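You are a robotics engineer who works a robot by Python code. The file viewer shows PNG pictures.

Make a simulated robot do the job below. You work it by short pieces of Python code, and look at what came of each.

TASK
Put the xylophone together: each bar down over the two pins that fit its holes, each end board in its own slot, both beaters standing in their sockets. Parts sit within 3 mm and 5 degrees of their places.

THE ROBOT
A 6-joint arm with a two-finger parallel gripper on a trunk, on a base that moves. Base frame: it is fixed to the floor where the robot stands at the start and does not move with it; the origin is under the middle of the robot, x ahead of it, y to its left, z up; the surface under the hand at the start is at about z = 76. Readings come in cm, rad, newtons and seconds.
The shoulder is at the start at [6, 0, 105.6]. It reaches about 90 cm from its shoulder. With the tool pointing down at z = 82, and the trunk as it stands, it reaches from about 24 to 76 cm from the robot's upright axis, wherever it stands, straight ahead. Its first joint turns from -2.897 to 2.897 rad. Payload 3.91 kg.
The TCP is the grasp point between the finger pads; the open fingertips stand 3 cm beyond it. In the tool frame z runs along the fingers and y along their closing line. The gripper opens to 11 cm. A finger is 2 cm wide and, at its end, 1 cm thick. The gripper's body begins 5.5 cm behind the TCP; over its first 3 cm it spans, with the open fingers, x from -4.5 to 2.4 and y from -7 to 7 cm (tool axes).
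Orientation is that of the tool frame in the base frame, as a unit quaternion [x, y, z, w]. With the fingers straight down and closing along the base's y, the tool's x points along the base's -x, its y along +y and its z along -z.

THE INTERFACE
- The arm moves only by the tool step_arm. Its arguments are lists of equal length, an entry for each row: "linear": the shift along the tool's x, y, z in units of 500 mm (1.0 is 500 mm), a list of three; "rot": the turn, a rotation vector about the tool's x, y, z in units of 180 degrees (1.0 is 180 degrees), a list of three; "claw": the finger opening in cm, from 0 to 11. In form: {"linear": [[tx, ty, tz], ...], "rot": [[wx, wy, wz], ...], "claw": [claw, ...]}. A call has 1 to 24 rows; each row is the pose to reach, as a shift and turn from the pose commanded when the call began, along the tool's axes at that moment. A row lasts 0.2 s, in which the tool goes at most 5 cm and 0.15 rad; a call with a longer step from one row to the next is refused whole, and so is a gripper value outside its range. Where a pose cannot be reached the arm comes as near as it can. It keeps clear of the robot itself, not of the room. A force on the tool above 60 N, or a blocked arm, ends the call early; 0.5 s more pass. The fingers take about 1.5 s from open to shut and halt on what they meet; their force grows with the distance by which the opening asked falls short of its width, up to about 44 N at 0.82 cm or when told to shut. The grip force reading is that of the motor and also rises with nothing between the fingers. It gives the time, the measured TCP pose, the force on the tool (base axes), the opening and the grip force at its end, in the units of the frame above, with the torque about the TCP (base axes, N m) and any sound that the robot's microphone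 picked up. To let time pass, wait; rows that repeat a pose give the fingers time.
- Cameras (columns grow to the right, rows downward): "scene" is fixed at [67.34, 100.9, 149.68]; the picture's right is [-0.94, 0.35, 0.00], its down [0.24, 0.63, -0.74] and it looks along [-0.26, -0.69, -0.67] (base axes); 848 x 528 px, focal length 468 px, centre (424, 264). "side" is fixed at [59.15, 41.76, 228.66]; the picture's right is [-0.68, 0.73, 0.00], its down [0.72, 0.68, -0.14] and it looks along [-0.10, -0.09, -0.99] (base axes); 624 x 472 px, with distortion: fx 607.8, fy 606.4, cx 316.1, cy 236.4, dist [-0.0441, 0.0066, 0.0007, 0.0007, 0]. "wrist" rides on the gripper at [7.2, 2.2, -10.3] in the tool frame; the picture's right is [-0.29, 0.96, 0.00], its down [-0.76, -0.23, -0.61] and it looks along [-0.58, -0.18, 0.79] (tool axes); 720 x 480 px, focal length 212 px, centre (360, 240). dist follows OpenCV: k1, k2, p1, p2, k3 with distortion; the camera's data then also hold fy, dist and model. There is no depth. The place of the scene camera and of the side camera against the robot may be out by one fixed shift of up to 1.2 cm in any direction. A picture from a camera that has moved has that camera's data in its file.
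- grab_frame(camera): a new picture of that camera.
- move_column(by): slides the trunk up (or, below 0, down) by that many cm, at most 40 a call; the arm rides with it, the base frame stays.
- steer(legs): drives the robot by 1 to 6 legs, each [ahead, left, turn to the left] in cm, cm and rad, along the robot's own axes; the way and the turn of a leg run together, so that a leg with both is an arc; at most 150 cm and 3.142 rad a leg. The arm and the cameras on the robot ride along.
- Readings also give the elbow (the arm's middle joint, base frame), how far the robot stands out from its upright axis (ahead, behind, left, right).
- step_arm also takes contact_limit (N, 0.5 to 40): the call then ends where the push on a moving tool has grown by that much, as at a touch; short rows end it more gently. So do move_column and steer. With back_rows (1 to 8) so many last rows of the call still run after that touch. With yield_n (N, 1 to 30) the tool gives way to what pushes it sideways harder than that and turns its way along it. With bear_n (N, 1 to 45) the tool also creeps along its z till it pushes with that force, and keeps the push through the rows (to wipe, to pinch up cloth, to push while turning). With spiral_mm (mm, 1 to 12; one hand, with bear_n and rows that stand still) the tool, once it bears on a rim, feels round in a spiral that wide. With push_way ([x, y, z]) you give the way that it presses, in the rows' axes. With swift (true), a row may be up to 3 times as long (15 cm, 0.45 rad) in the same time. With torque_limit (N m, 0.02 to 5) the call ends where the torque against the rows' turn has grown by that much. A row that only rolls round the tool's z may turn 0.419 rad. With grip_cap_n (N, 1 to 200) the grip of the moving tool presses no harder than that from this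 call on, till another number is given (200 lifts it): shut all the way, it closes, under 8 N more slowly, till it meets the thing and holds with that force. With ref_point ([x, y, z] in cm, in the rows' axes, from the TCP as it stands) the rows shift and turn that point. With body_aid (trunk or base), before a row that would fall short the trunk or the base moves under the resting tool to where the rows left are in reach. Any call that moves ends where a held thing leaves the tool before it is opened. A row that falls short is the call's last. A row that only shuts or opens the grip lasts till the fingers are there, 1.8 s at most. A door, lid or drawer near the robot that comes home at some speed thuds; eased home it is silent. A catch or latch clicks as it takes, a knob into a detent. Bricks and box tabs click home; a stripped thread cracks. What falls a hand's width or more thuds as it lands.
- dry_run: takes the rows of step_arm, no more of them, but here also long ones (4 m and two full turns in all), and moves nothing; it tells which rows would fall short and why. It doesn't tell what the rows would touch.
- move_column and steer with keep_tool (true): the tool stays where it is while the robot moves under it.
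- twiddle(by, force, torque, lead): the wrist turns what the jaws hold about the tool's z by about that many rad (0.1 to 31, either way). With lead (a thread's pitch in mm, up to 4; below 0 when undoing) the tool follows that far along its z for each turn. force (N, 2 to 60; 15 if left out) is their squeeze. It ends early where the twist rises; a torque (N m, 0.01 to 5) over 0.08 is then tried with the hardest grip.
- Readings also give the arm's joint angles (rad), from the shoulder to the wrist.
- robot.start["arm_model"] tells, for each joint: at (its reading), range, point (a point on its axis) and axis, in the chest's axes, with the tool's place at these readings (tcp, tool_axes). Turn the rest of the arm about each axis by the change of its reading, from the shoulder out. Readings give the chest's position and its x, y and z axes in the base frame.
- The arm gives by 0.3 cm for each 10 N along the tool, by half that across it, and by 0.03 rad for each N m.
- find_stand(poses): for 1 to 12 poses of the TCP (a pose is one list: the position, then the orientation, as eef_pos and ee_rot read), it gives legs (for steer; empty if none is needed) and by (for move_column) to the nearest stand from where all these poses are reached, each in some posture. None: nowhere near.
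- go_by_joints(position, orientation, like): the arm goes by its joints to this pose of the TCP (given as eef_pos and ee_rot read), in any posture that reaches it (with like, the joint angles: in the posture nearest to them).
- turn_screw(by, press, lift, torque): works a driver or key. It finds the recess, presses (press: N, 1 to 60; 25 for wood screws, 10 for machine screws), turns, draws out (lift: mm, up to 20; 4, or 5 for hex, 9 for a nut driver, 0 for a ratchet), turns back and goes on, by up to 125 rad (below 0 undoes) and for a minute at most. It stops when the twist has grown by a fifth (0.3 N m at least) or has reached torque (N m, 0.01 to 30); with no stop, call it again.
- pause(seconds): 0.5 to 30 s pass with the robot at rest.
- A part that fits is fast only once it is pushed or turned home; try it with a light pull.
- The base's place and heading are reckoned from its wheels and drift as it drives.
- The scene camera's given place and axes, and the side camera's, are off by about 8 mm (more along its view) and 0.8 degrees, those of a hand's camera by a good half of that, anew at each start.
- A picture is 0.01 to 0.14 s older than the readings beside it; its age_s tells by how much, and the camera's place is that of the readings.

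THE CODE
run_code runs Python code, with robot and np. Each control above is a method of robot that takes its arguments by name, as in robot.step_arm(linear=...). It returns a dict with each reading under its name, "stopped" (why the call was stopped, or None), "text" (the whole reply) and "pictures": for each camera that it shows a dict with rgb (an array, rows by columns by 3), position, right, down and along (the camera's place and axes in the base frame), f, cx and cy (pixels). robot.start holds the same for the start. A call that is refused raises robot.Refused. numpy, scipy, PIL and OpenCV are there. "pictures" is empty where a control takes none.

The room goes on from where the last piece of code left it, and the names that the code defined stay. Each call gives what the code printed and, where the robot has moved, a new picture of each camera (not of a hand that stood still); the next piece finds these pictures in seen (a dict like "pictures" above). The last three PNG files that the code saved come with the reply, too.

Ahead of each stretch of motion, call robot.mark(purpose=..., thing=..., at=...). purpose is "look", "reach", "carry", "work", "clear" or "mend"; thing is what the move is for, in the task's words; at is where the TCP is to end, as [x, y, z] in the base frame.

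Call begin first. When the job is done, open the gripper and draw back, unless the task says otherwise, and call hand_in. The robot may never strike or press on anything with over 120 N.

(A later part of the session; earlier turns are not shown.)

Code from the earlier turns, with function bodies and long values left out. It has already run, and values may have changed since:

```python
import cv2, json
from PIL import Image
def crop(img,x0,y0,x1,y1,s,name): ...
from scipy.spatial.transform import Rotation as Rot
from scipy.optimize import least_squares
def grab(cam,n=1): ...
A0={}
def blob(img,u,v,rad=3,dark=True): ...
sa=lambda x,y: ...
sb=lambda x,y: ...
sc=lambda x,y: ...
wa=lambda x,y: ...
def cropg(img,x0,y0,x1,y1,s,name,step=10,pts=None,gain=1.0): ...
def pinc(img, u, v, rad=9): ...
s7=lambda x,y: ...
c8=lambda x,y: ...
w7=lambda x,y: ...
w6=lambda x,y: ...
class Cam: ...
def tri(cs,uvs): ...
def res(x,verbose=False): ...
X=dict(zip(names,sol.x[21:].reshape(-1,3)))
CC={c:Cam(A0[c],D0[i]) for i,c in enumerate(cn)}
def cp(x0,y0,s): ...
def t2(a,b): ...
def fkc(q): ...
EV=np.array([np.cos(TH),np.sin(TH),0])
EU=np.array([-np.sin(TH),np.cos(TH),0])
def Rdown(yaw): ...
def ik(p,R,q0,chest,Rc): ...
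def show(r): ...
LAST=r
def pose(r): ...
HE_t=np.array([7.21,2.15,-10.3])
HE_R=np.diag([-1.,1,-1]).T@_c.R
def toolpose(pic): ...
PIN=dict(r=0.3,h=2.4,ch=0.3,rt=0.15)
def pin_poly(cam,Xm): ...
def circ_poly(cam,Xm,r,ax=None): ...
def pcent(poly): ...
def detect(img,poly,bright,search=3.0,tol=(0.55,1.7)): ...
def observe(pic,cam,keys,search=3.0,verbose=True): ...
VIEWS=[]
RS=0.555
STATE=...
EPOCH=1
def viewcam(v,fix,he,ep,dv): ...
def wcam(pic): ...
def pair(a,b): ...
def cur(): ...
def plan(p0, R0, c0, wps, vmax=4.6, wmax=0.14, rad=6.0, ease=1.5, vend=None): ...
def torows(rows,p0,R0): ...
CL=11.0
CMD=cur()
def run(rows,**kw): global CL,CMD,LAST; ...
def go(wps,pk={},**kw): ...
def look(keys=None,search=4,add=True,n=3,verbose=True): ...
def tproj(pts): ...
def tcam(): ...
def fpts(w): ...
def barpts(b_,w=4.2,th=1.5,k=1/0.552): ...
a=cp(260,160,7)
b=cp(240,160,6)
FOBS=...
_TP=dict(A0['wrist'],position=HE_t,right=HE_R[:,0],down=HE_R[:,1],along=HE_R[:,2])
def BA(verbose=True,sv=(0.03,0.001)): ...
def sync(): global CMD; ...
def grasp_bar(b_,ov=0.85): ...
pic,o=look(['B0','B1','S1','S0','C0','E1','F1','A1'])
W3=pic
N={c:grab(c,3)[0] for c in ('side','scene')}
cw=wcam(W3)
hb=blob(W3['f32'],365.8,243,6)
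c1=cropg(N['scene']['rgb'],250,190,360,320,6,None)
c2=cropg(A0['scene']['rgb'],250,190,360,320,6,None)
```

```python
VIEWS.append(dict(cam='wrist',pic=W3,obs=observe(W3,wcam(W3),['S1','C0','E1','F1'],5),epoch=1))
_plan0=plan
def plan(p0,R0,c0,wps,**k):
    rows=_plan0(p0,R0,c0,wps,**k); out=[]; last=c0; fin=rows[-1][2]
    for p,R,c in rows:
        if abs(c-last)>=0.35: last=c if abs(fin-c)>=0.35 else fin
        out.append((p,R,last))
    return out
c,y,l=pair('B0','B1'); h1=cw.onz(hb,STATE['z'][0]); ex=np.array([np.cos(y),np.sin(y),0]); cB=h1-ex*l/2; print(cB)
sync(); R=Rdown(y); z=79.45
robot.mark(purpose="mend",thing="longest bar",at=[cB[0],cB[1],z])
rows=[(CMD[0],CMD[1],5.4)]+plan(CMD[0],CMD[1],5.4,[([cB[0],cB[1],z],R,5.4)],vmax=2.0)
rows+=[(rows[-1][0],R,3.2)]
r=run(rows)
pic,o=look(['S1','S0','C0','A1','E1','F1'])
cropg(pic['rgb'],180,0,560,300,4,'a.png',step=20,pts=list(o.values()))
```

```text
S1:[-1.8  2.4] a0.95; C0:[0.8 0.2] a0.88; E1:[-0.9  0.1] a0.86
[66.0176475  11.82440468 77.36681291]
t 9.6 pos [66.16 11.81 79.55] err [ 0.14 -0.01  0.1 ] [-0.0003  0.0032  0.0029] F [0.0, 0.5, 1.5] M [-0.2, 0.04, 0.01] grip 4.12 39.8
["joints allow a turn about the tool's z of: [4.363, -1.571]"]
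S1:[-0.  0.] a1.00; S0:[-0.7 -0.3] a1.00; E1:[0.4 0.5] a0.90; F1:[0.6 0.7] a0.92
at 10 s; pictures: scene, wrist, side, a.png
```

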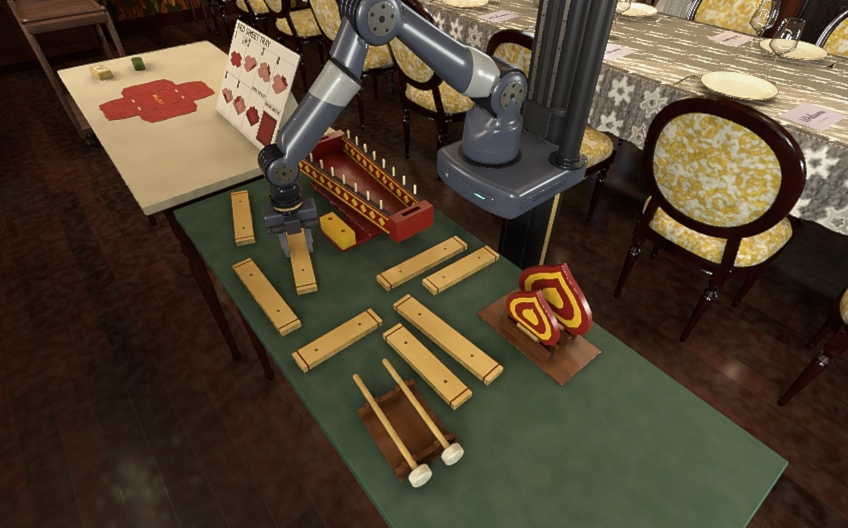

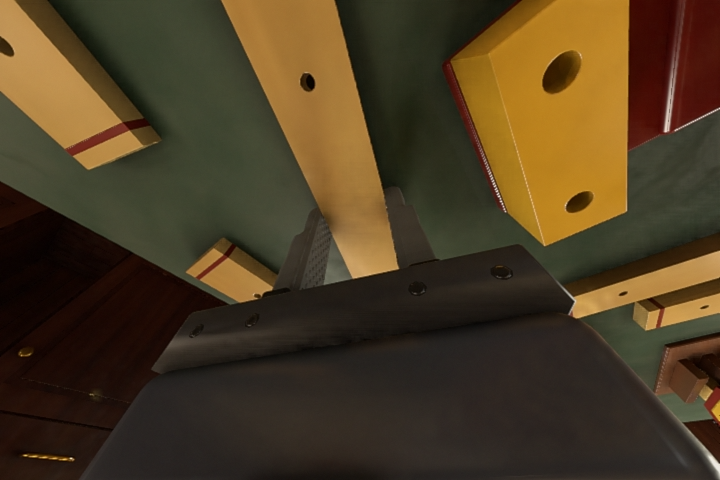

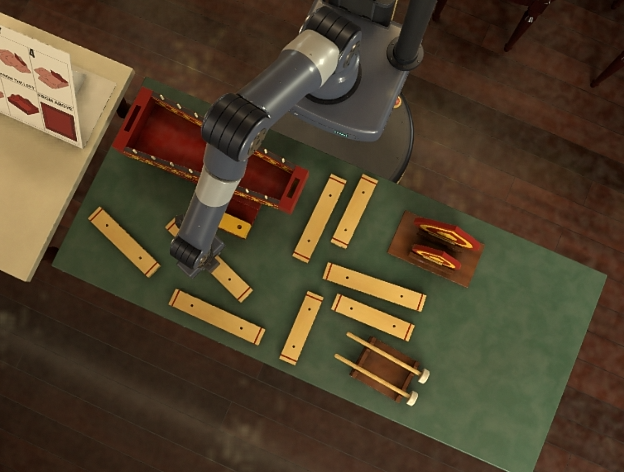

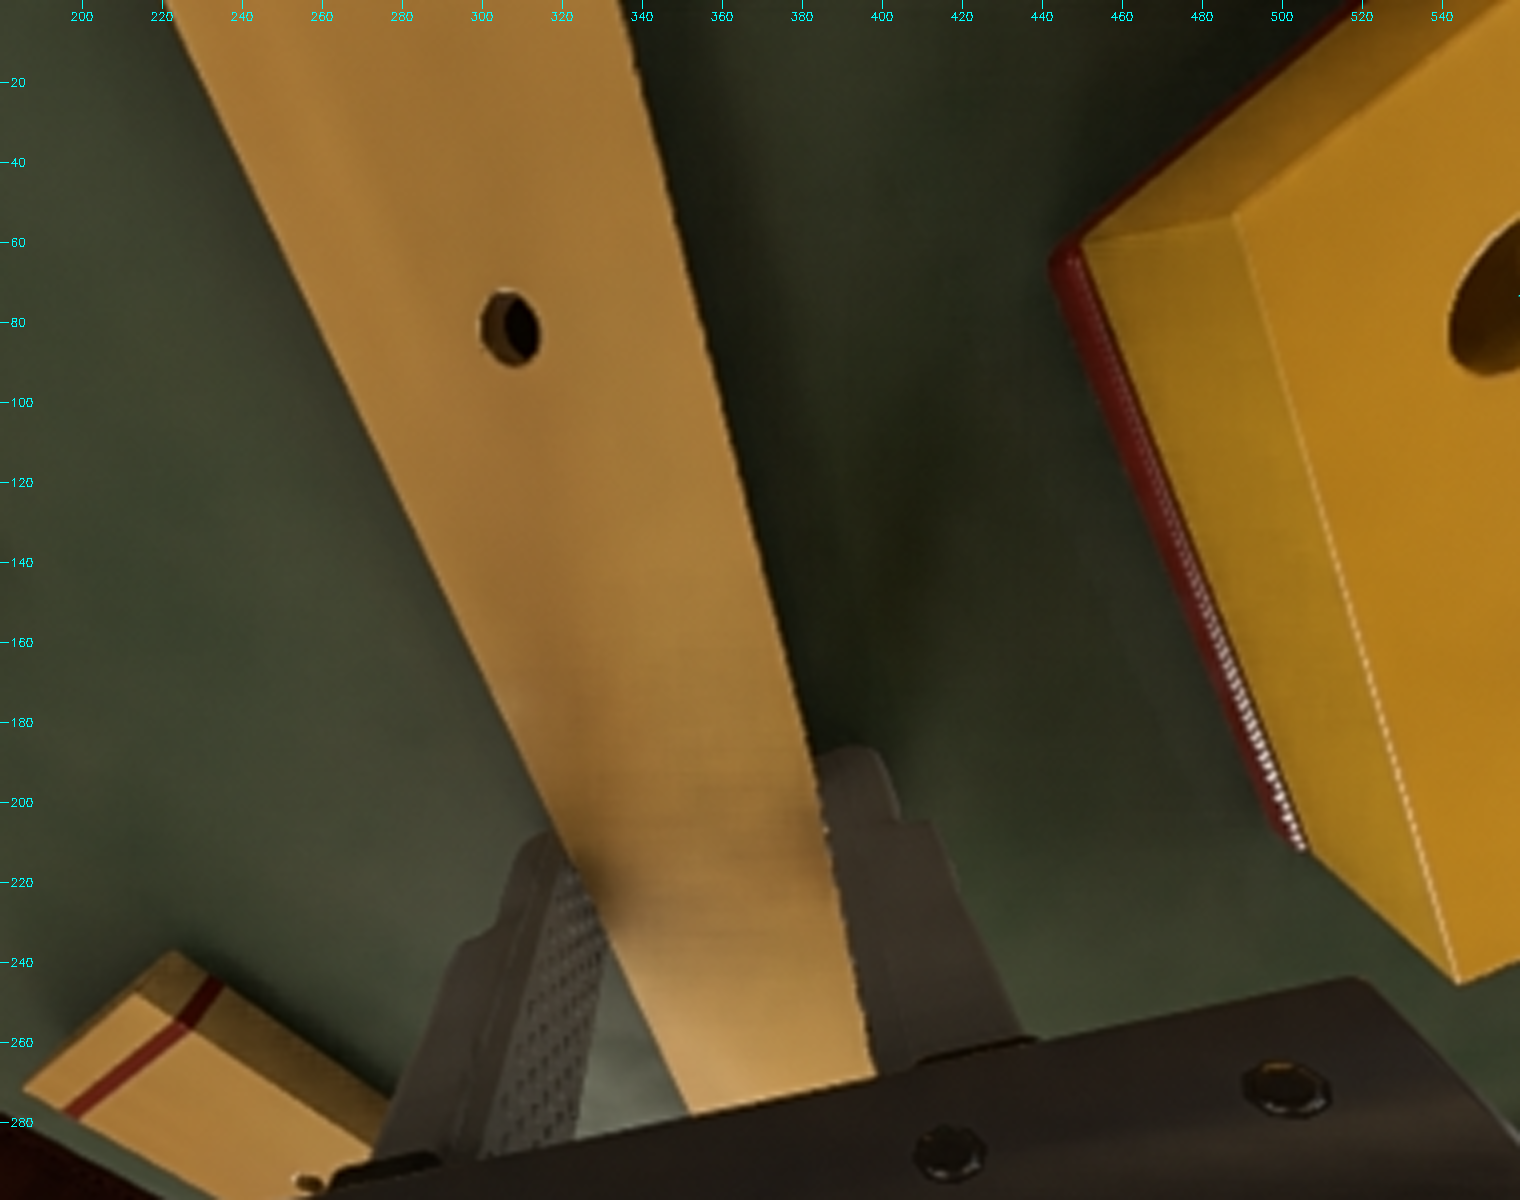

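```python
W4=pic
VIEWS.append(dict(cam='wrist',pic=pic,obs=o,epoch=1))
BA(7,sv=(0.07,0.002))
for v in VIEWS[3:]:
    c=viewcam(v,STATE['fix'],STATE['he'],STATE['ep'],v['dv']); tc=tcam(); R=c.R@tc.R.T; p=c.t-R@tc.t
    p0,R0=toolpose(v['pic']); print(p.round(2),(p-p0).round(2),Rot.from_matrix(R@R0.T).as_rotvec().round(4))
print(pair('B0','B1'),pair('n0','f0'))
from scipy.ndimage import map_coordinates
def edgepts(img,cam,P0_,P1_,n,inside,half=4,ch=0):
    # sub-pixel edge between bright inside and darker outside along a projected 3D segment
    out=[]; g=img[...,ch]
    for t in np.linspace(0,1,n):
        Pq=P0_+(P1_-P0_)*t; u=cam.proj(Pq); d=cam.proj(Pq+(P1_-P0_)*0.01)-u; nn=np.array([d[1],-d[0]]); nn/=np.linalg.norm(nn)
        if (cam.proj(Pq+inside)-u)@nn>0: nn=-nn
        if not(6<u[0]<img.shape[1]-6 and 6<u[1]<img.shape[0]-6): continue
        s=np.arange(-half-3,half+3.01,0.25); tt=np.array([-nn[1],nn[0]])
        pr=np.mean([map_coordinates(g,[(u[1]+k*tt[1])+s*nn[1],(u[0]+k*tt[0])+s*nn[0]],order=1) for k in(-1,0,1)],0)
        gr=pr[:-4]-pr[4:]; gr[:10]=0; gr[-10:]=0; i=gr.argmax()+2
        hi=pr[max(i-12,0):i-7].mean(); lo=pr[i+8:i+13].mean()
        if hi-lo<25: continue
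        w=np.clip((pr[i-8:i+9]-lo)/(hi-lo),-0.2,1.2); e=s[i-8]-0.125+w.sum()*0.25
        out.append(u+e*nn)
    return np.array(out)
BW=4.2; BT=1.3
def inhand(pic,L,x0=0.0,z0=2.15,verbose=True,useh=True):
    tc=tcam(); img=pic['f32']
    def T(x): return np.array([x[0],x[1],x[2]]),Rot.from_rotvec([0,x[3],x[4]]).as_matrix()
    x=np.array([x0,0,z0,0,0.])
    for it in range(2):
        t,R=T(x); E=[]
        for s in(-1,1):
            e=np.vstack([edgepts(img,tc,t+R@np.array([a,s*BW/2,0]),t+R@np.array([b,s*BW/2,0]),n,R@np.array([0,-s*.5,0]),half=5 if it==0 else 3).reshape(-1,2) for a,b,n in((2.0,min(L/0.552/2-1.8,9.5),30),(-4.3,-2.0,10))])
            E.append(e)
        Hs=[]
        for s in(1,-1):
            if not useh or (s<0 and t[0]-L/2<-4.7): continue
            Pc=t+R@np.array([s*L/2,0,0]); poly=circ_poly(tc,Pc,0.335,R); d=detect(img,poly,False,10 if it==0 else 3,tol=(0.75,1.3))
            if d is not None: Hs.append((s,d[0]-(pcent(poly)[0]-tc.proj(Pc)),d[1]))
        def f(x):
            t,R=T(x); r=[]
            for s,e in zip((-1,1),E):
                a=tc.proj(t+R@np.array([8,s*BW/2,0])); b=tc.proj(t+R@np.array([-4,s*BW/2,0])); n=np.array([(b-a)[1],-(b-a)[0]]); n/=np.linalg.norm(n)
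                r+=list((e-a)@n/0.4)
            for s,u,_ in Hs: r+=list((tc.proj(t+R@np.array([s*L/2,0,0]))-u)/0.15)
            r+=[(x[0]-x0)/3,x[3]/0.02]
            return np.array(r)
        so=least_squares(f,x,loss='soft_l1'); x=so.x
    if verbose: print('inhand',x.round(4),'edges',[len(e) for e in E],'holes',[(s,u.round(2).tolist(),round(a,2)) for s,u,a in Hs],'rms',np.sqrt((so.fun**2).mean()).round(2),'hole res',(so.fun[-2-2*len(Hs):-2]*.15).round(2))
    return T(x)
LB=pair('n0','f0')[2]
tb,Rb=inhand(W4,LB)
p,R=cur(); print(p+R@tb)
```

```text
0 side 39 rms 0.1 [] 
1 scene 42 rms 0.13 [] 
2 wrist 29 rms 0.13 [] [-0.0002  0.0196 -0.0263 -0.0005  0.0004  0.0003]
3 wrist 29 rms 0.11 [] [-0.007   0.0394 -0.0114  0.0005  0.     -0.001 ]
4 wrist 6 rms 0.03 [] [ 0.0108 -0.0083  0.0437 -0.0002  0.0002  0.0018]
5 wrist 3 rms 0.03 [] [-0.0169 -0.042  -0.0332 -0.0011  0.0002  0.0007]
6 wrist 4 rms 0.01 [] [ 0.0311  0.0163  0.0441  0.0012 -0.0007 -0.001 ]
finger rms 0.34 [0.223 2.958 0.981]
he [ 0.267  -0.0123  0.2445  0.0007  0.      0.0014] sd [0.0272 0.0728 0.1315 0.0013 0.0017 0.0017]
z [77.36 86.57 85.01 80.58] [0.15 0.15 0.15 0.15] ep {0: [-0.2372, -0.0884, 0.0027]}
[ 54.12   6.95 106.04] [ 0.02 -0.01  0.03] [-0.0006  0.0005  0.0008]
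[65.8  17.02 84.95] [-0.01  0.02 -0.04] [ 0.0006  0.0011 -0.0013]
[66.14 16.79 79.57] [ 0.   -0.05  0.01] [ 0.0012  0.0002 -0.0005]
[66.15 11.84 79.52] [-0.01  0.03 -0.03] [-0.0015 -0.0007  0.0003]
(array([66.06665773, 16.99056737, 77.35517263]), np.float64(1.546873315555139), np.float64(14.91688384873268)) (array([ 52.23290565, -20.06202653,  86.57295474]), np.float64(0.3329354661684077), np.float64(14.94823907903319))
inhand [ 0.0673 -0.0816  2.2967  0.0434  0.0169] edges [40, 39] holes [(1, [307.21, 82.17], 1.03)] rms 1.29 hole res [ 0.21 -0.05]
[66.23079333 11.74079833 77.25381563]
at 10 s; pictures: none, as the robot has not moved
```

```python
tc=tcam(); print(tc.t)
for pic_ in (W3,W4):
  for s in(-1,1):
    e=np.vstack([edgepts(pic_['f32'],tc,np.array([a,s*2.1,2.18]),np.array([b,s*2.1,2.18]),n,np.array([0,-s*.5,0]),half=5).reshape(-1,2) for a,b,n in((-4.3,-2,5),(2,10,12))])
    q=np.array([tc.onz(u,2.18) for u in e]); print(s,q[:,0].round(1),q[:,1].round(3))
print(tc.onz((307.21,82.17),2.18),tc.onz(hb,2.18))
cropg(W4['rgb'],280,50,370,110,16,'a.png',gain=1.3)
cropg(W4['rgb'],310,200,410,290,12,'b.png',gain=1.3)
```

```text
[  6.99974895   2.36518472 -10.09826934]
-1 [-4.3 -3.7 -3.1 -2.6 -2.   2.   2.7  3.5  4.2  4.9  5.6  6.4  7.1  7.8
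  8.5  9.3 10. ] [-2.106 -2.091 -2.095 -2.093 -2.093 -2.092 -2.087 -2.092 -2.093 -2.095
 -2.092 -2.092 -2.087 -2.086 -2.087 -2.084 -2.081]
1 [-4.3 -3.7 -3.2 -2.6 -2.   2.   2.7  3.5  4.2  4.9  5.6  6.4  7.1  7.8
  8.5  9.3] [1.872 1.878 1.919 1.93  1.968 2.138 2.131 2.143 2.136 2.154 2.138 2.134
 2.132 2.148 2.132 2.145]
-1 [-4.3 -3.7 -3.2 -2.6 -2.   2.   2.7  3.4  4.2  4.9  5.6  6.4  7.1  7.8
  8.5  9.3 10. ] [-2.146 -2.138 -2.133 -2.143 -2.142 -2.137 -2.133 -2.139 -2.136 -2.134
 -2.136 -2.131 -2.134 -2.132 -2.128 -2.127 -2.128]
1 [-4.3 -3.7 -3.2 -2.6 -2.   2.   2.7  3.5  4.2  4.9  5.6  6.4  7.1  7.8
  8.5  9.3] [1.87  1.877 1.916 1.936 1.97  2.136 2.128 2.133 2.119 2.125 2.13  2.131
 2.127 2.129 2.133 2.139]
[ 7.54371030e+00 -5.53755026e-03  2.18000000e+00] [-2.43098616e+00  1.23812219e-03  2.18000000e+00]
at 10 s; pictures: a.png, b.png
```

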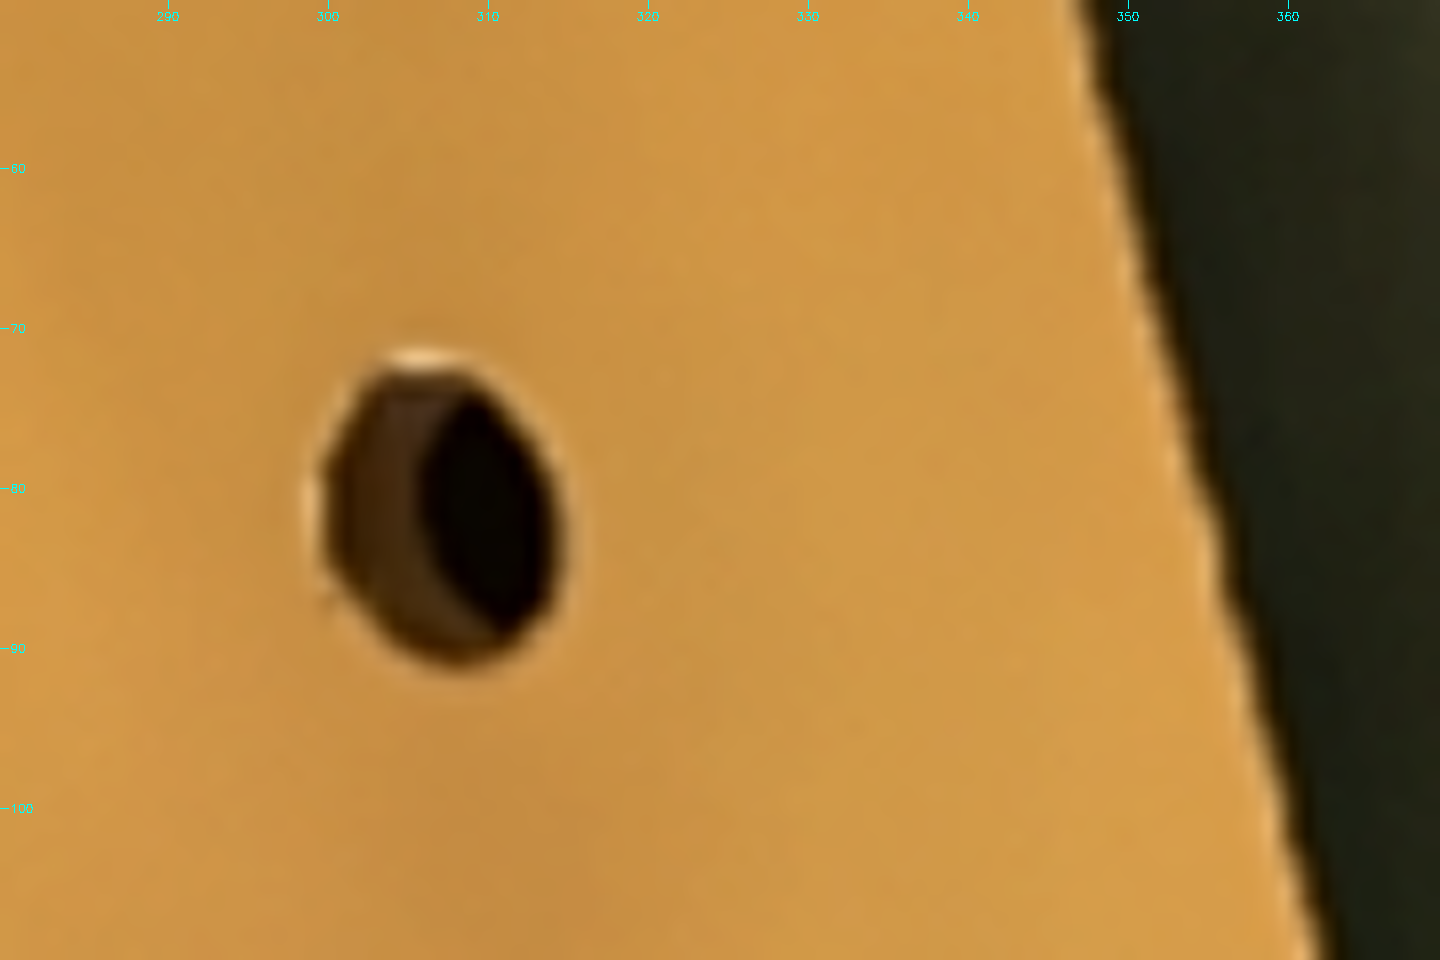

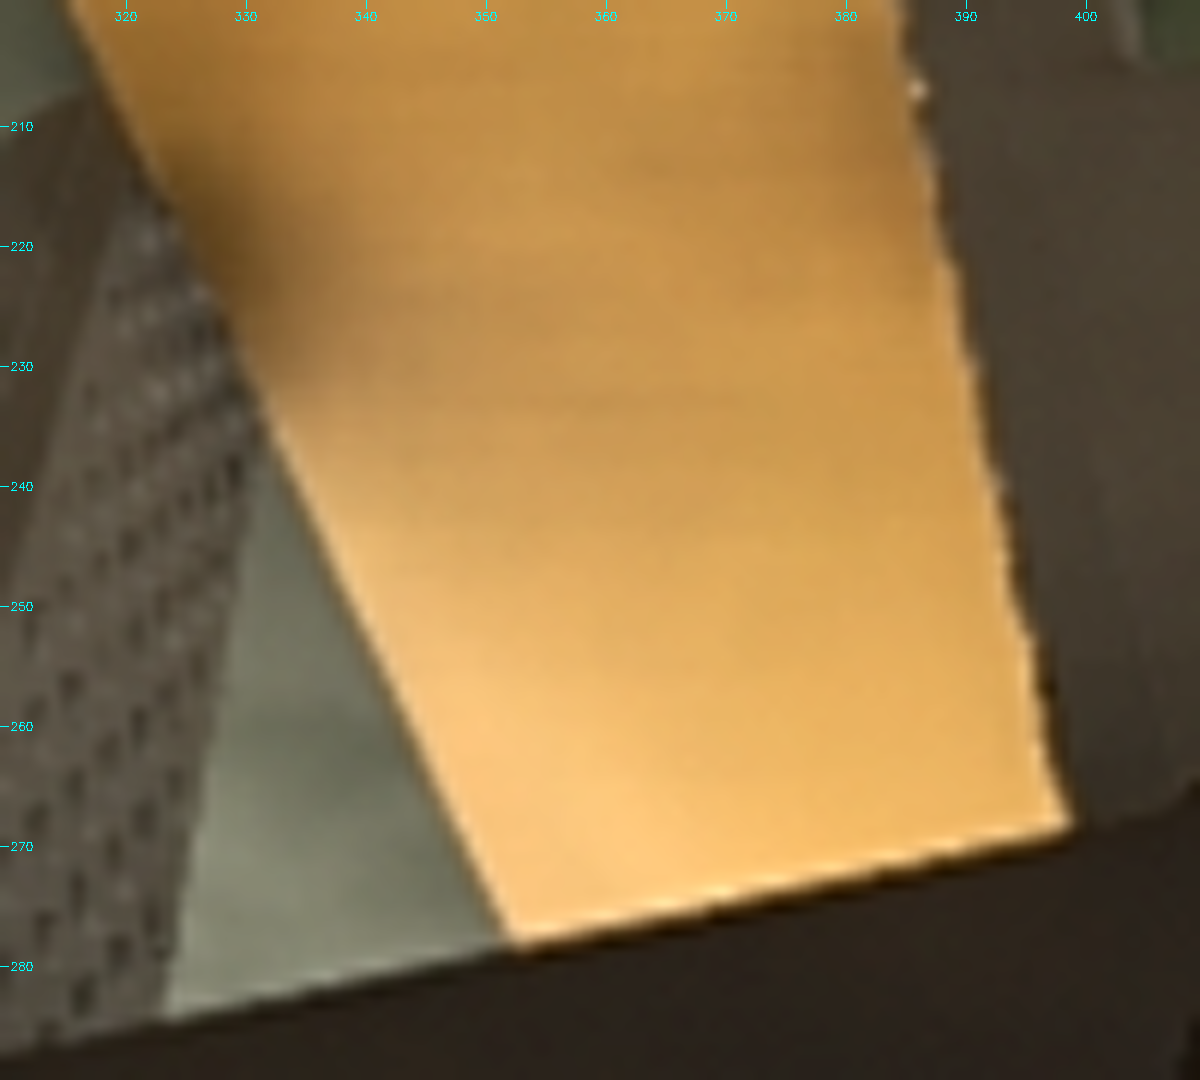

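```python
def inhand(pic,L,x0=0.0,z0=2.15,verbose=True,useh=True):
    tc=tcam(); img=pic['f32']
    def T(x): return np.array([x[0],x[1],x[2]]),Rot.from_rotvec([0,x[3],x[4]]).as_matrix()
    x=np.array([x0,0,z0,0,0.]); W=4.235
    for it in range(2):
        t,R=T(x); E=[]
        for s in(-1,1):
            segs=[(2.0,min(L/0.552/2-1.8+t[0],9.5),30)]+([(-4.3,-2.0,10)] if s<0 else [])
            E.append(np.vstack([edgepts(img,tc,t+R@np.array([a-t[0],s*W/2,0]),t+R@np.array([b-t[0],s*W/2,0]),n,R@np.array([0,-s*.5,0]),half=5 if it==0 else 3).reshape(-1,2) for a,b,n in segs]))
        Hs=[]
        for s in(1,-1):
            if not useh or (s<0 and t[0]-L/2<-4.7): continue
            Pc=t+R@np.array([s*L/2,0,0]); poly=circ_poly(tc,Pc,0.335,R); d=detect(img,poly,False,10 if it==0 else 3,tol=(0.8,1.25))
            if d is not None: Hs.append((s,d[0]-(pcent(poly)[0]-tc.proj(Pc)),d[1]))
        def f(x):
            t,R=T(x); r=[]
            for s,e in zip((-1,1),E):
                if len(e)==0: continue
                a=tc.proj(t+R@np.array([8,s*W/2,0])); b=tc.proj(t+R@np.array([-4,s*W/2,0])); n=np.array([(b-a)[1],-(b-a)[0]]); n/=np.linalg.norm(n)
                r+=list((e-a)@n/0.4)
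            for s,u,_ in Hs: r+=list((tc.proj(t+R@np.array([s*L/2,0,0]))-u)/0.15)
            r+=[(x[0]-x0)/3,x[3]/0.01,x[4]/0.01,(x[2]-z0)/0.3]
            return np.array(r)
        so=least_squares(f,x,loss='soft_l1'); x=so.x
    if verbose: print('inhand',x.round(4),'edges',[len(e) for e in E],'holes',[(s,u.round(2).tolist(),round(a,2)) for s,u,a in Hs],'rms',np.sqrt((so.fun**2).mean()).round(2),'hole res',(so.fun[-4-2*len(Hs):-4]*.15).round(2))
    return T(x)
tb,Rb=inhand(W4,LB)
def vu(p): p=np.asarray(p); return np.stack([p@EV,p@EU,p[...,2]],-1)
for k in ['n0','f0','n7','f7','S0','S1','Lno','Lfi','Mni','Mfo']: print(k,vu(X[k]).round(2))
print('card',vu(tri([CC['side'],CC['scene']],[(82,147),(270,157)])).round(1),vu(tri([CC['side'],CC['scene']],[(116,84),(309,131)])).round(1))
OB={'frame':((33.5,-43.5,76),(52.2,4.8,85.4)),'pins':((34.5,-37,76),(51,-1.5,87.9)),'sock':((54,-14.8,76),(59,-3.5,80.7)),'boards':((36.5,32,76),(45.5,50.5,93.3)),'chest':((-10,-19,80),(27,17,89)),'armbase':((4,-10,80),(23,8,112)),'card':((20,-90,76),(66,-49,102))}
def boxpts(lo,hi,st=1.0):
    g=[np.linspace(a,b,max(2,int((b-a)/st)+1)) for a,b in zip(lo,hi)]; P=np.stack(np.meshgrid(*g,indexing='ij'),-1).reshape(-1,3)
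    return P[((np.isclose(P,lo))|(np.isclose(P,hi))).any(1)]
def handpts(w):
    return np.vstack([boxpts((-1,w/2,0),(1,w/2+1,3)),boxpts((-1,-w/2-1,0),(1,-w/2,3)),boxpts((-1,w/2,-5.5),(1,w/2+1.6,0)),boxpts((-1,-w/2-1.6,-5.5),(1,-w/2,0)),boxpts((-2.4,-6,-10),(2.4,6,-5.5)),boxpts((-4.5,-2,-10),(-2.4,2,-5.5)),boxpts((5.5,0.3,-13.5),(10,4.6,-9)),boxpts((-4,-4,-24),(4,4,-10),2)])
def clearance(rows,extra=None,skip=()):
    out={}
    for i in range(len(rows)-1):
      for t in (0,0.33,0.66,1):
        p=rows[i][0]*(1-t)+rows[i+1][0]*t; R=rows[i][1]@Rot.from_rotvec(t*Rot.from_matrix(rows[i][1].T@rows[i+1][1]).as_rotvec()).as_matrix()
        Pp=handpts(max(rows[i][2],0.5))
        if extra is not None: Pp=np.vstack([Pp,extra])
        Q=vu(p+Pp@R.T)
        for k,(lo,hi) in OB.items():
            if k in skip: continue
            d=np.linalg.norm(np.maximum(0,np.maximum(np.array(lo)-Q,Q-np.array(hi))),axis=1).min()
            if k not in out or d<out[k][0]: out[k]=(round(float(d),1),i)
    return {k:v for k,v in out.items() if v[0]<4}
def barcloud(L,tb): return boxpts((-L/0.552/2,-2.1,0),(L/0.552/2,2.1,1.3))+tb
def slotpose(i,tb,Rb,zbottom):
    c,_,l=pair(f'n{i}',f'f{i}'); y=frame_yaw(); Rw=Rdown(y); R=Rw@Rb.T
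    return np.array([c[0],c[1],zbottom+BT])-R@tb,R
def frame_yaw():
    cs=np.array([pair(f'n{i}',f'f{i}')[0] for i in range(8)]); k=np.polyfit(np.arange(8),cs[:,:2],1)[0]; return np.arctan2(-k[0],k[1])
print(np.degrees(frame_yaw()),[np.degrees(pair(f'n{i}',f'f{i}')[1]).round(2) for i in range(8)])
ZTIP=STATE['z'][1]+1.2
ph,Rh=slotpose(0,tb,Rb,ZTIP+1.2); sync(); p0=CMD[0]
rows=plan(*CMD,CL,[(p0+[0,0,6],CMD[1],None),([p0[0]-2,p0[1]-5,96],None,None),(ph+[0,0,3.5],Rh,None),(ph,Rh,None)],vmax=4.2)
print(len(rows),ph,clearance(rows,barcloud(LB,tb)))
```

```text
inhand [ 6.6200e-02  1.0100e-02  2.0963e+00 -5.0000e-04  8.0000e-04] edges [40, 29] holes [(1, [307.2, 82.15], 1.05)] rms 0.2 hole res [ 0.12 -0.04]
n0 [ 35.41 -35.95  86.57]
f0 [ 50.36 -35.92  86.57]
n7 [37.88 -2.25 86.57]
f7 [47.75 -2.23 86.57]
S0 [ 56.32 -12.05  80.58]
S1 [56.31 -6.03 80.58]
Lno [ 39.3  -41.35  85.01]
Lfi [ 46.44 -40.08  85.01]
Mni [40.24  2.01 85.01]
Mfo [45.35  3.23 85.01]
card [ 53.7 -51.9  78.4] [ 38.1 -50.3  82.8]
19.082083095873074 [np.float64(19.08), np.float64(18.99), np.float64(19.08), np.float64(19.22), np.float64(19.05), np.float64(19.14), np.float64(19.22), np.float64(19.06)]
14 [ 52.29975662 -20.04951725  92.36913547] {'frame': (3.6, 12), 'pins': (1.1, 12), 'sock': (3.3, 1)}
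at 10 s; pictures: none, as the robot has not moved
```

```python
pf_,_=slotpose(0,tb,Rb,STATE['z'][1]-1.2)
robot.mark(purpose="carry",thing="longest bar",at=pf_.round(2).tolist())
r=run(rows)
pic,o=look([k for k in X if k[0] in 'nf' and k[1]!='0'])
W5=pic
tb,Rb=inhand(pic,LB)
cropg(pic['rgb'],120,0,720,330,2.5,'a.png',step=20,pts=list(o.values()))
```

```text
t 13.6 pos [ 52.45 -19.92  92.25] err [ 0.15  0.13 -0.12] [ 0.0013 -0.0029  0.0018] F [0.5, -0.3, -1.6] M [-0.03, 0.03, 0.02] grip 4.12 39.7
["joints allow a turn about the tool's z of: [3.84, -2.094]"]
n1:[ 2.1 -1. ] a0.88; n2:[ 2.1 -1. ] a0.90; f3:[ 1.  -0.5] a0.90; f5:[2.8 0.2] a0.81
inhand [ 5.8200e-02  2.3900e-02  2.0362e+00 -2.9000e-03  5.0000e-04] edges [40, 29] holes [(1, [307.3, 82.29], 1.0)] rms 0.47 hole res [ 0.15 -0.04]
at 14 s; pictures: scene, wrist, side, a.png
```

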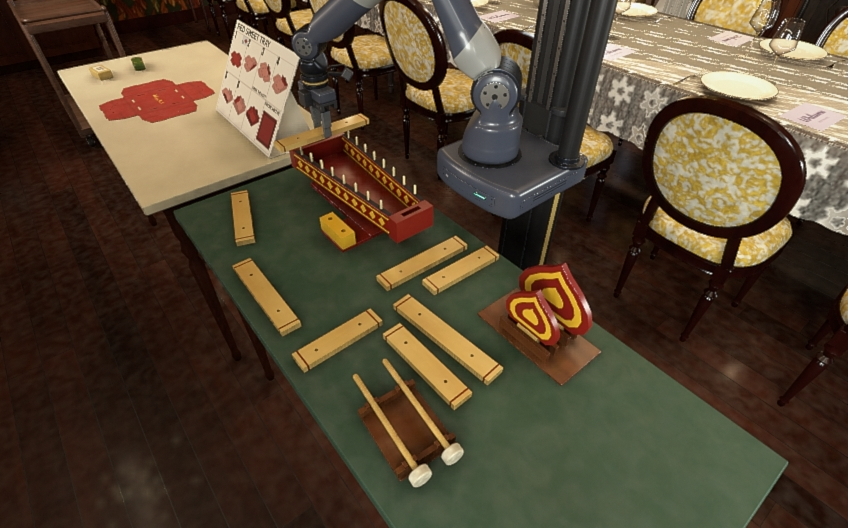

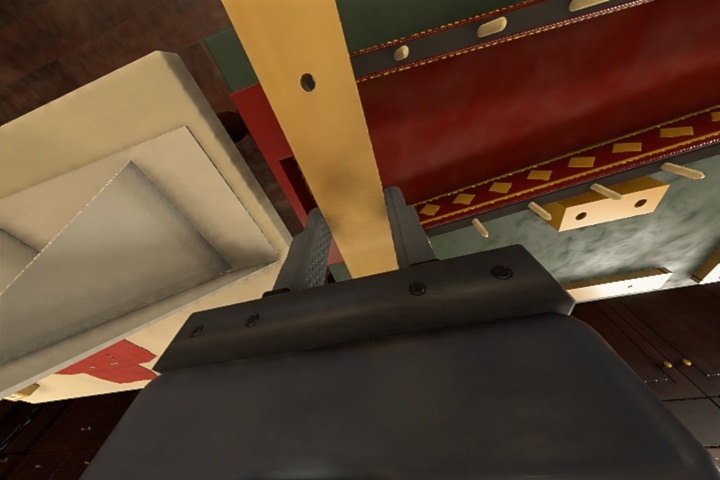

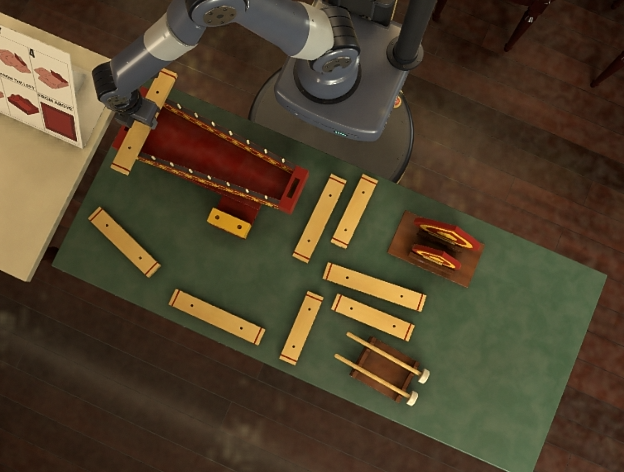

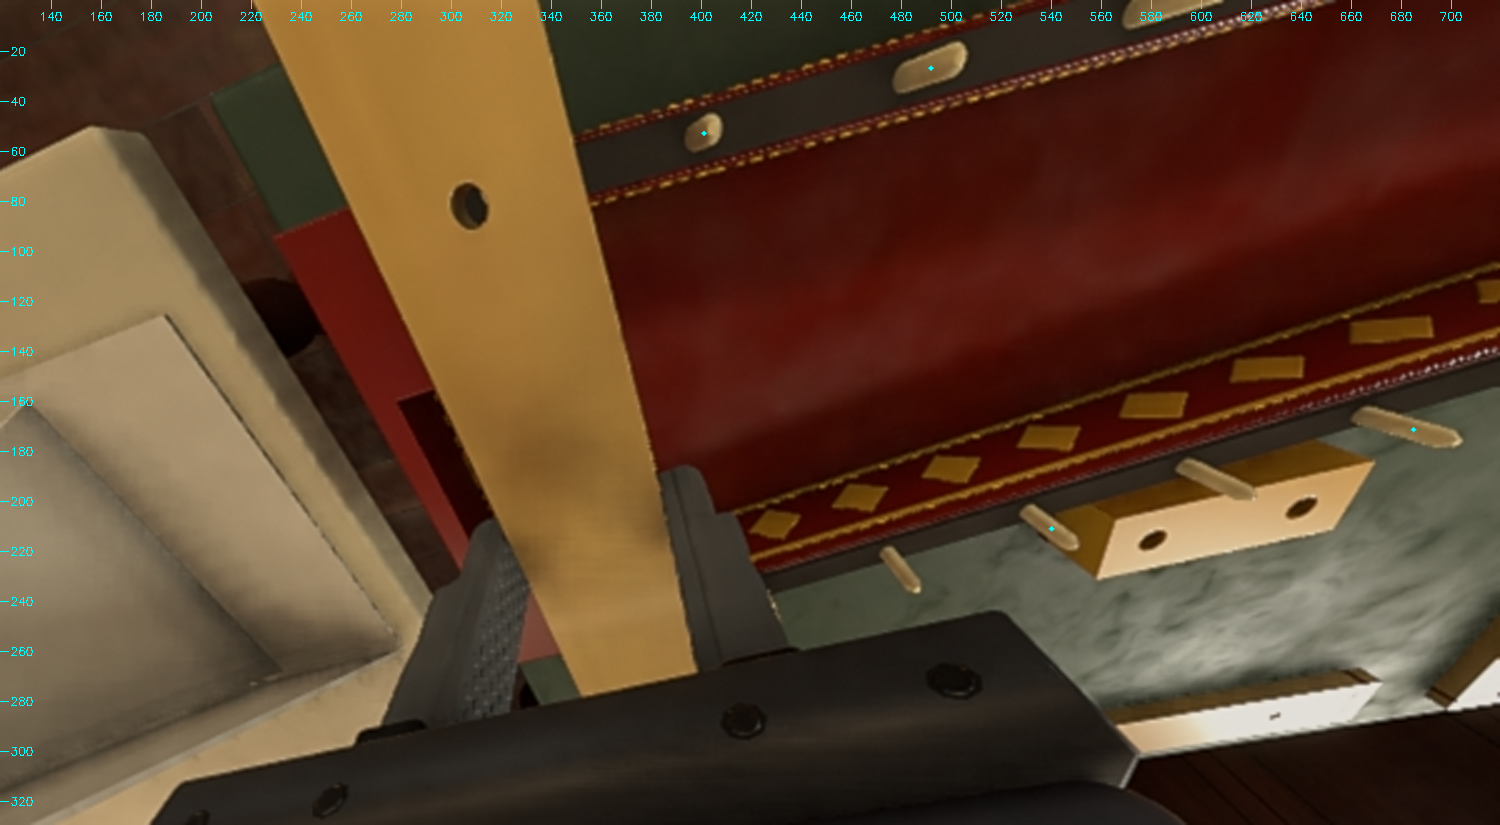

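```python
def overlay(img,box,s,polys,gain=1.0,step=10):
    c=cropg(img,*box,s,None,step=step,gain=gain)
    for po in polys:
        q=np.round(((po-[box[0],box[1]]+.5)*s-.5)*16).astype(np.int32); cv2.polylines(c,[q.reshape(-1,1,2)],True,(0,255,255),1,cv2.LINE_AA,4)
    return c
cw=wcam(W5); polys=[pin_poly(cw,X[k]) for k in X if k[0] in 'nf']+[circ_poly(cw,X[k],RS) for k in ('S0','S1')]
Image.fromarray(overlay(W5['rgb'],(380,0,620,80),6,polys,1.3)).save('a.png')
Image.fromarray(overlay(W5['rgb'],(460,150,720,250),6,polys,1.2)).save('b.png')
```

```text
at 14 s; pictures: a.png, b.png
```

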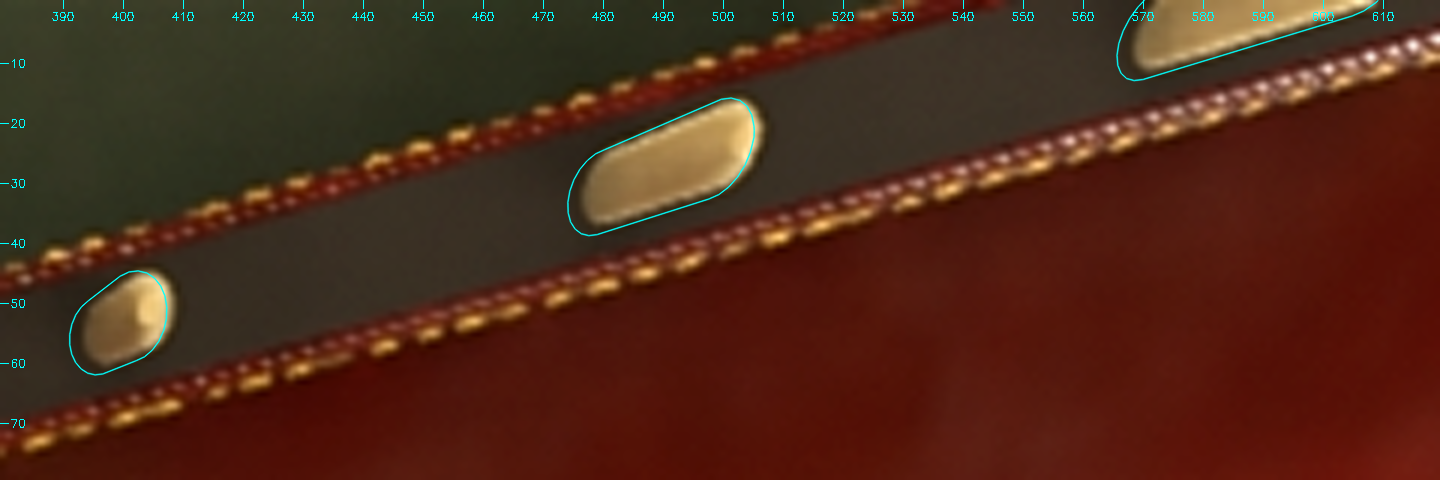

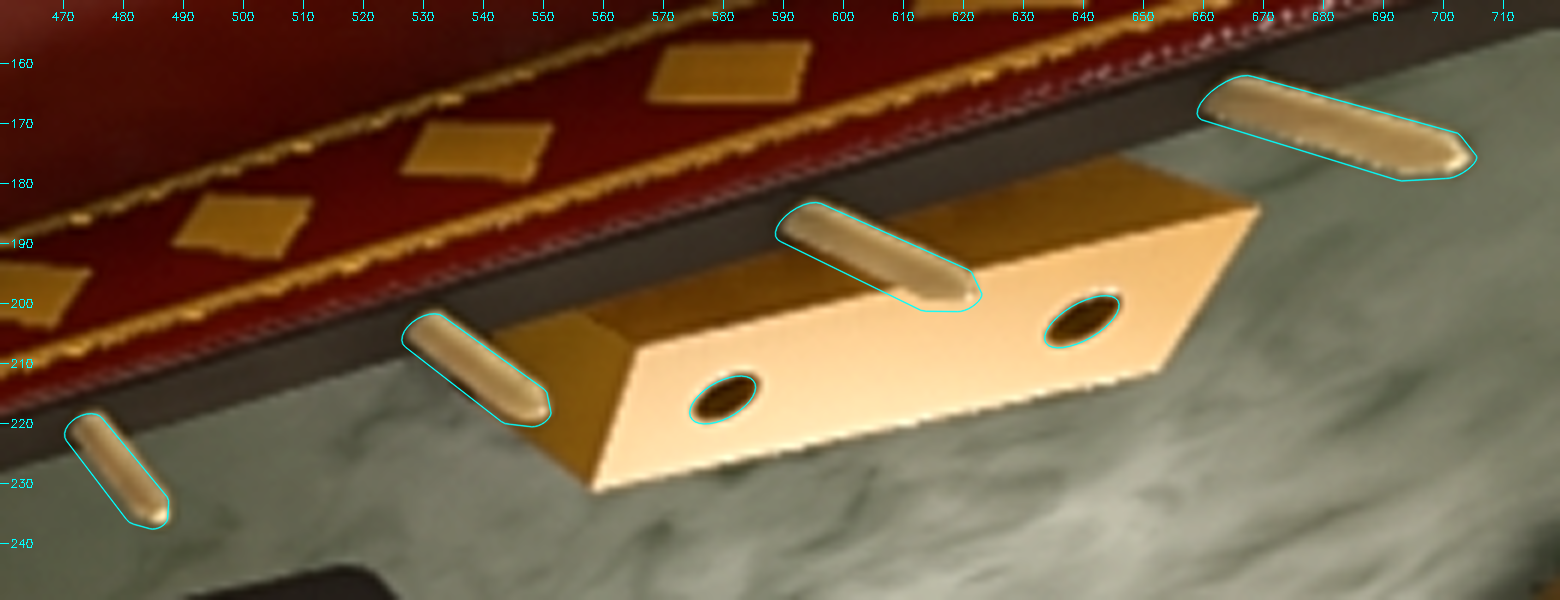

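```python
def resample(poly,step=1.0):
    P=np.vstack([poly,poly[:1]]).astype(float); d=np.linalg.norm(np.diff(P,axis=0),axis=1); s=np.concatenate([[0],np.cumsum(d)])
    n=int(np.clip(s[-1]/step,16,80)); t=np.arange(n)*s[-1]/n
    f=lambda t:np.stack([np.interp(t%s[-1],s,P[:,j]) for j in(0,1)],1)
    Q=f(t); T=f(t+0.6)-f(t-0.6); Nn=np.stack([T[:,1],-T[:,0]],1); Nn/=np.linalg.norm(Nn,axis=1)[:,None]
    if ((Q-Q.mean(0))*Nn).sum()<0: Nn=-Nn
    return Q,Nn
def gradimg(pic):
    if 'gx' not in pic:
        im=cv2.GaussianBlur(pic['f32'].astype(np.float32),(0,0),0.5)
        pic['gx']=cv2.Sobel(im,cv2.CV_32F,1,0,ksize=3)/8; pic['gy']=cv2.Sobel(im,cv2.CV_32F,0,1,ksize=3)/8
    return pic['gx'],pic['gy']
def gnorm(pic,U,Nn):
    gx,gy=gradimg(pic); sh=U.shape[:-1]; u=U.reshape(-1,2); nn=np.broadcast_to(Nn,U.shape).reshape(-1,2); o=0
    x0,y0=np.maximum(np.floor(u.min(0))-6,0).astype(int); x1,y1=(np.ceil(u.max(0))+7).astype(int)
    for ch in range(3):
        g=map_coordinates(gx[y0:y1,x0:x1,ch],[u[:,1]-y0,u[:,0]-x0],order=3,mode='nearest')*nn[:,0]+map_coordinates(gy[y0:y1,x0:x1,ch],[u[:,1]-y0,u[:,0]-x0],order=3,mode='nearest')*nn[:,1]; o=o+g*g
    return np.sqrt(o).reshape(sh)
def outline(pic,poly,search=3.0,minf=0.6):
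    Hh,Ww=pic['f32'].shape[:2]
    if poly[:,0].min()<2 or poly[:,1].min()<2 or poly[:,0].max()>Ww-3 or poly[:,1].max()>Hh-3: return None
    Q,Nn=resample(poly); g=np.arange(-search,search+.01,0.5); D=np.stack(np.meshgrid(g,g),-1).reshape(-1,2)
    sc_=np.sqrt(gnorm(pic,Q[None]+D[:,None],Nn[None])).mean(1); d=D[sc_.argmax()]; gr=0
    for it in range(2):
        s=np.arange(-1.5,1.51,0.1); G=gnorm(pic,(Q+d)[:,None]+(s[None,:,None]+gr)*Nn[:,None],Nn[:,None]); i=G.argmax(1); pk=G.max(1)
        ok=(i>0)&(i<len(s)-1)&(pk>8)
        if ok.mean()<minf: return None
        A_=np.hstack([Nn,np.ones((len(Q),1))])[ok]; b_=s[i][ok]+gr; w0=np.minimum(pk[ok],40)/40; w=w0.copy()
        for k in range(6):
            x=np.linalg.lstsq(A_*w[:,None],b_*w,rcond=None)[0]; e=A_@x-b_; w=w0/np.sqrt(1+(e/0.3)**2)
        E=((Q+d)+(s[i]+gr)[:,None]*Nn)[ok]; d=d+x[:2]; gr=x[2]
    return d,gr,np.sqrt(np.median(e**2))*1.48,ok.mean(),E
for k in ['n1','n2','f2','f3','f4','f5']:
    o_=outline(W5,pin_poly(cw,X[k])); print(k,o_[0].round(2),np.round(o_[1:4],2))
# pin shape from outlines
ks=['n1','n2','f2','f3','f5']; EE={k:outline(W5,pin_poly(cw,X[k]))[4] for k in ks}
def f(x):
    PIN.update(r=x[0],h=x[1],ch=x[2],rt=x[3]); r=[]
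    for j,k in enumerate(ks):
        po=(pin_poly(cw,X[k])+x[4+2*j:6+2*j]).astype(np.float32).reshape(-1,1,2)
        r+=[cv2.pointPolygonTest(po,(float(e[0]),float(e[1])),True) for e in EE[k]]
    return np.array(r)
so=least_squares(f,[.28,2.35,.3,.15]+[1,-.5]*5,diff_step=1e-2,loss='soft_l1',f_scale=0.3); f(so.x); print(PIN,so.x[4:].round(2),np.sqrt((so.fun**2).mean()))
```

```text
n1 [ 1.66 -0.74] [-0.81  0.14  1.  ]
n2 [ 1.78 -0.9 ] [-0.73  0.16  1.  ]
f2 [ 0.82 -0.63] [-0.4   0.15  1.  ]
f3 [ 0.45 -0.85] [-0.49  0.15  1.  ]
f4 [ 0.18 -1.11] [-0.69  0.16  0.96]
f5 [-0.01 -0.61] [-0.51  0.22  1.  ]
{'r': np.float64(0.2659747580439538), 'h': np.float64(2.382958432368462), 'ch': np.float64(0.3290813144124065), 'rt': np.float64(0.1114804056738845)} [ 1.76 -0.85  1.95 -0.95  0.89 -0.58  0.54 -0.8   0.12 -0.58] 0.14347025774670155
at 14 s; pictures: none, as the robot has not moved
```

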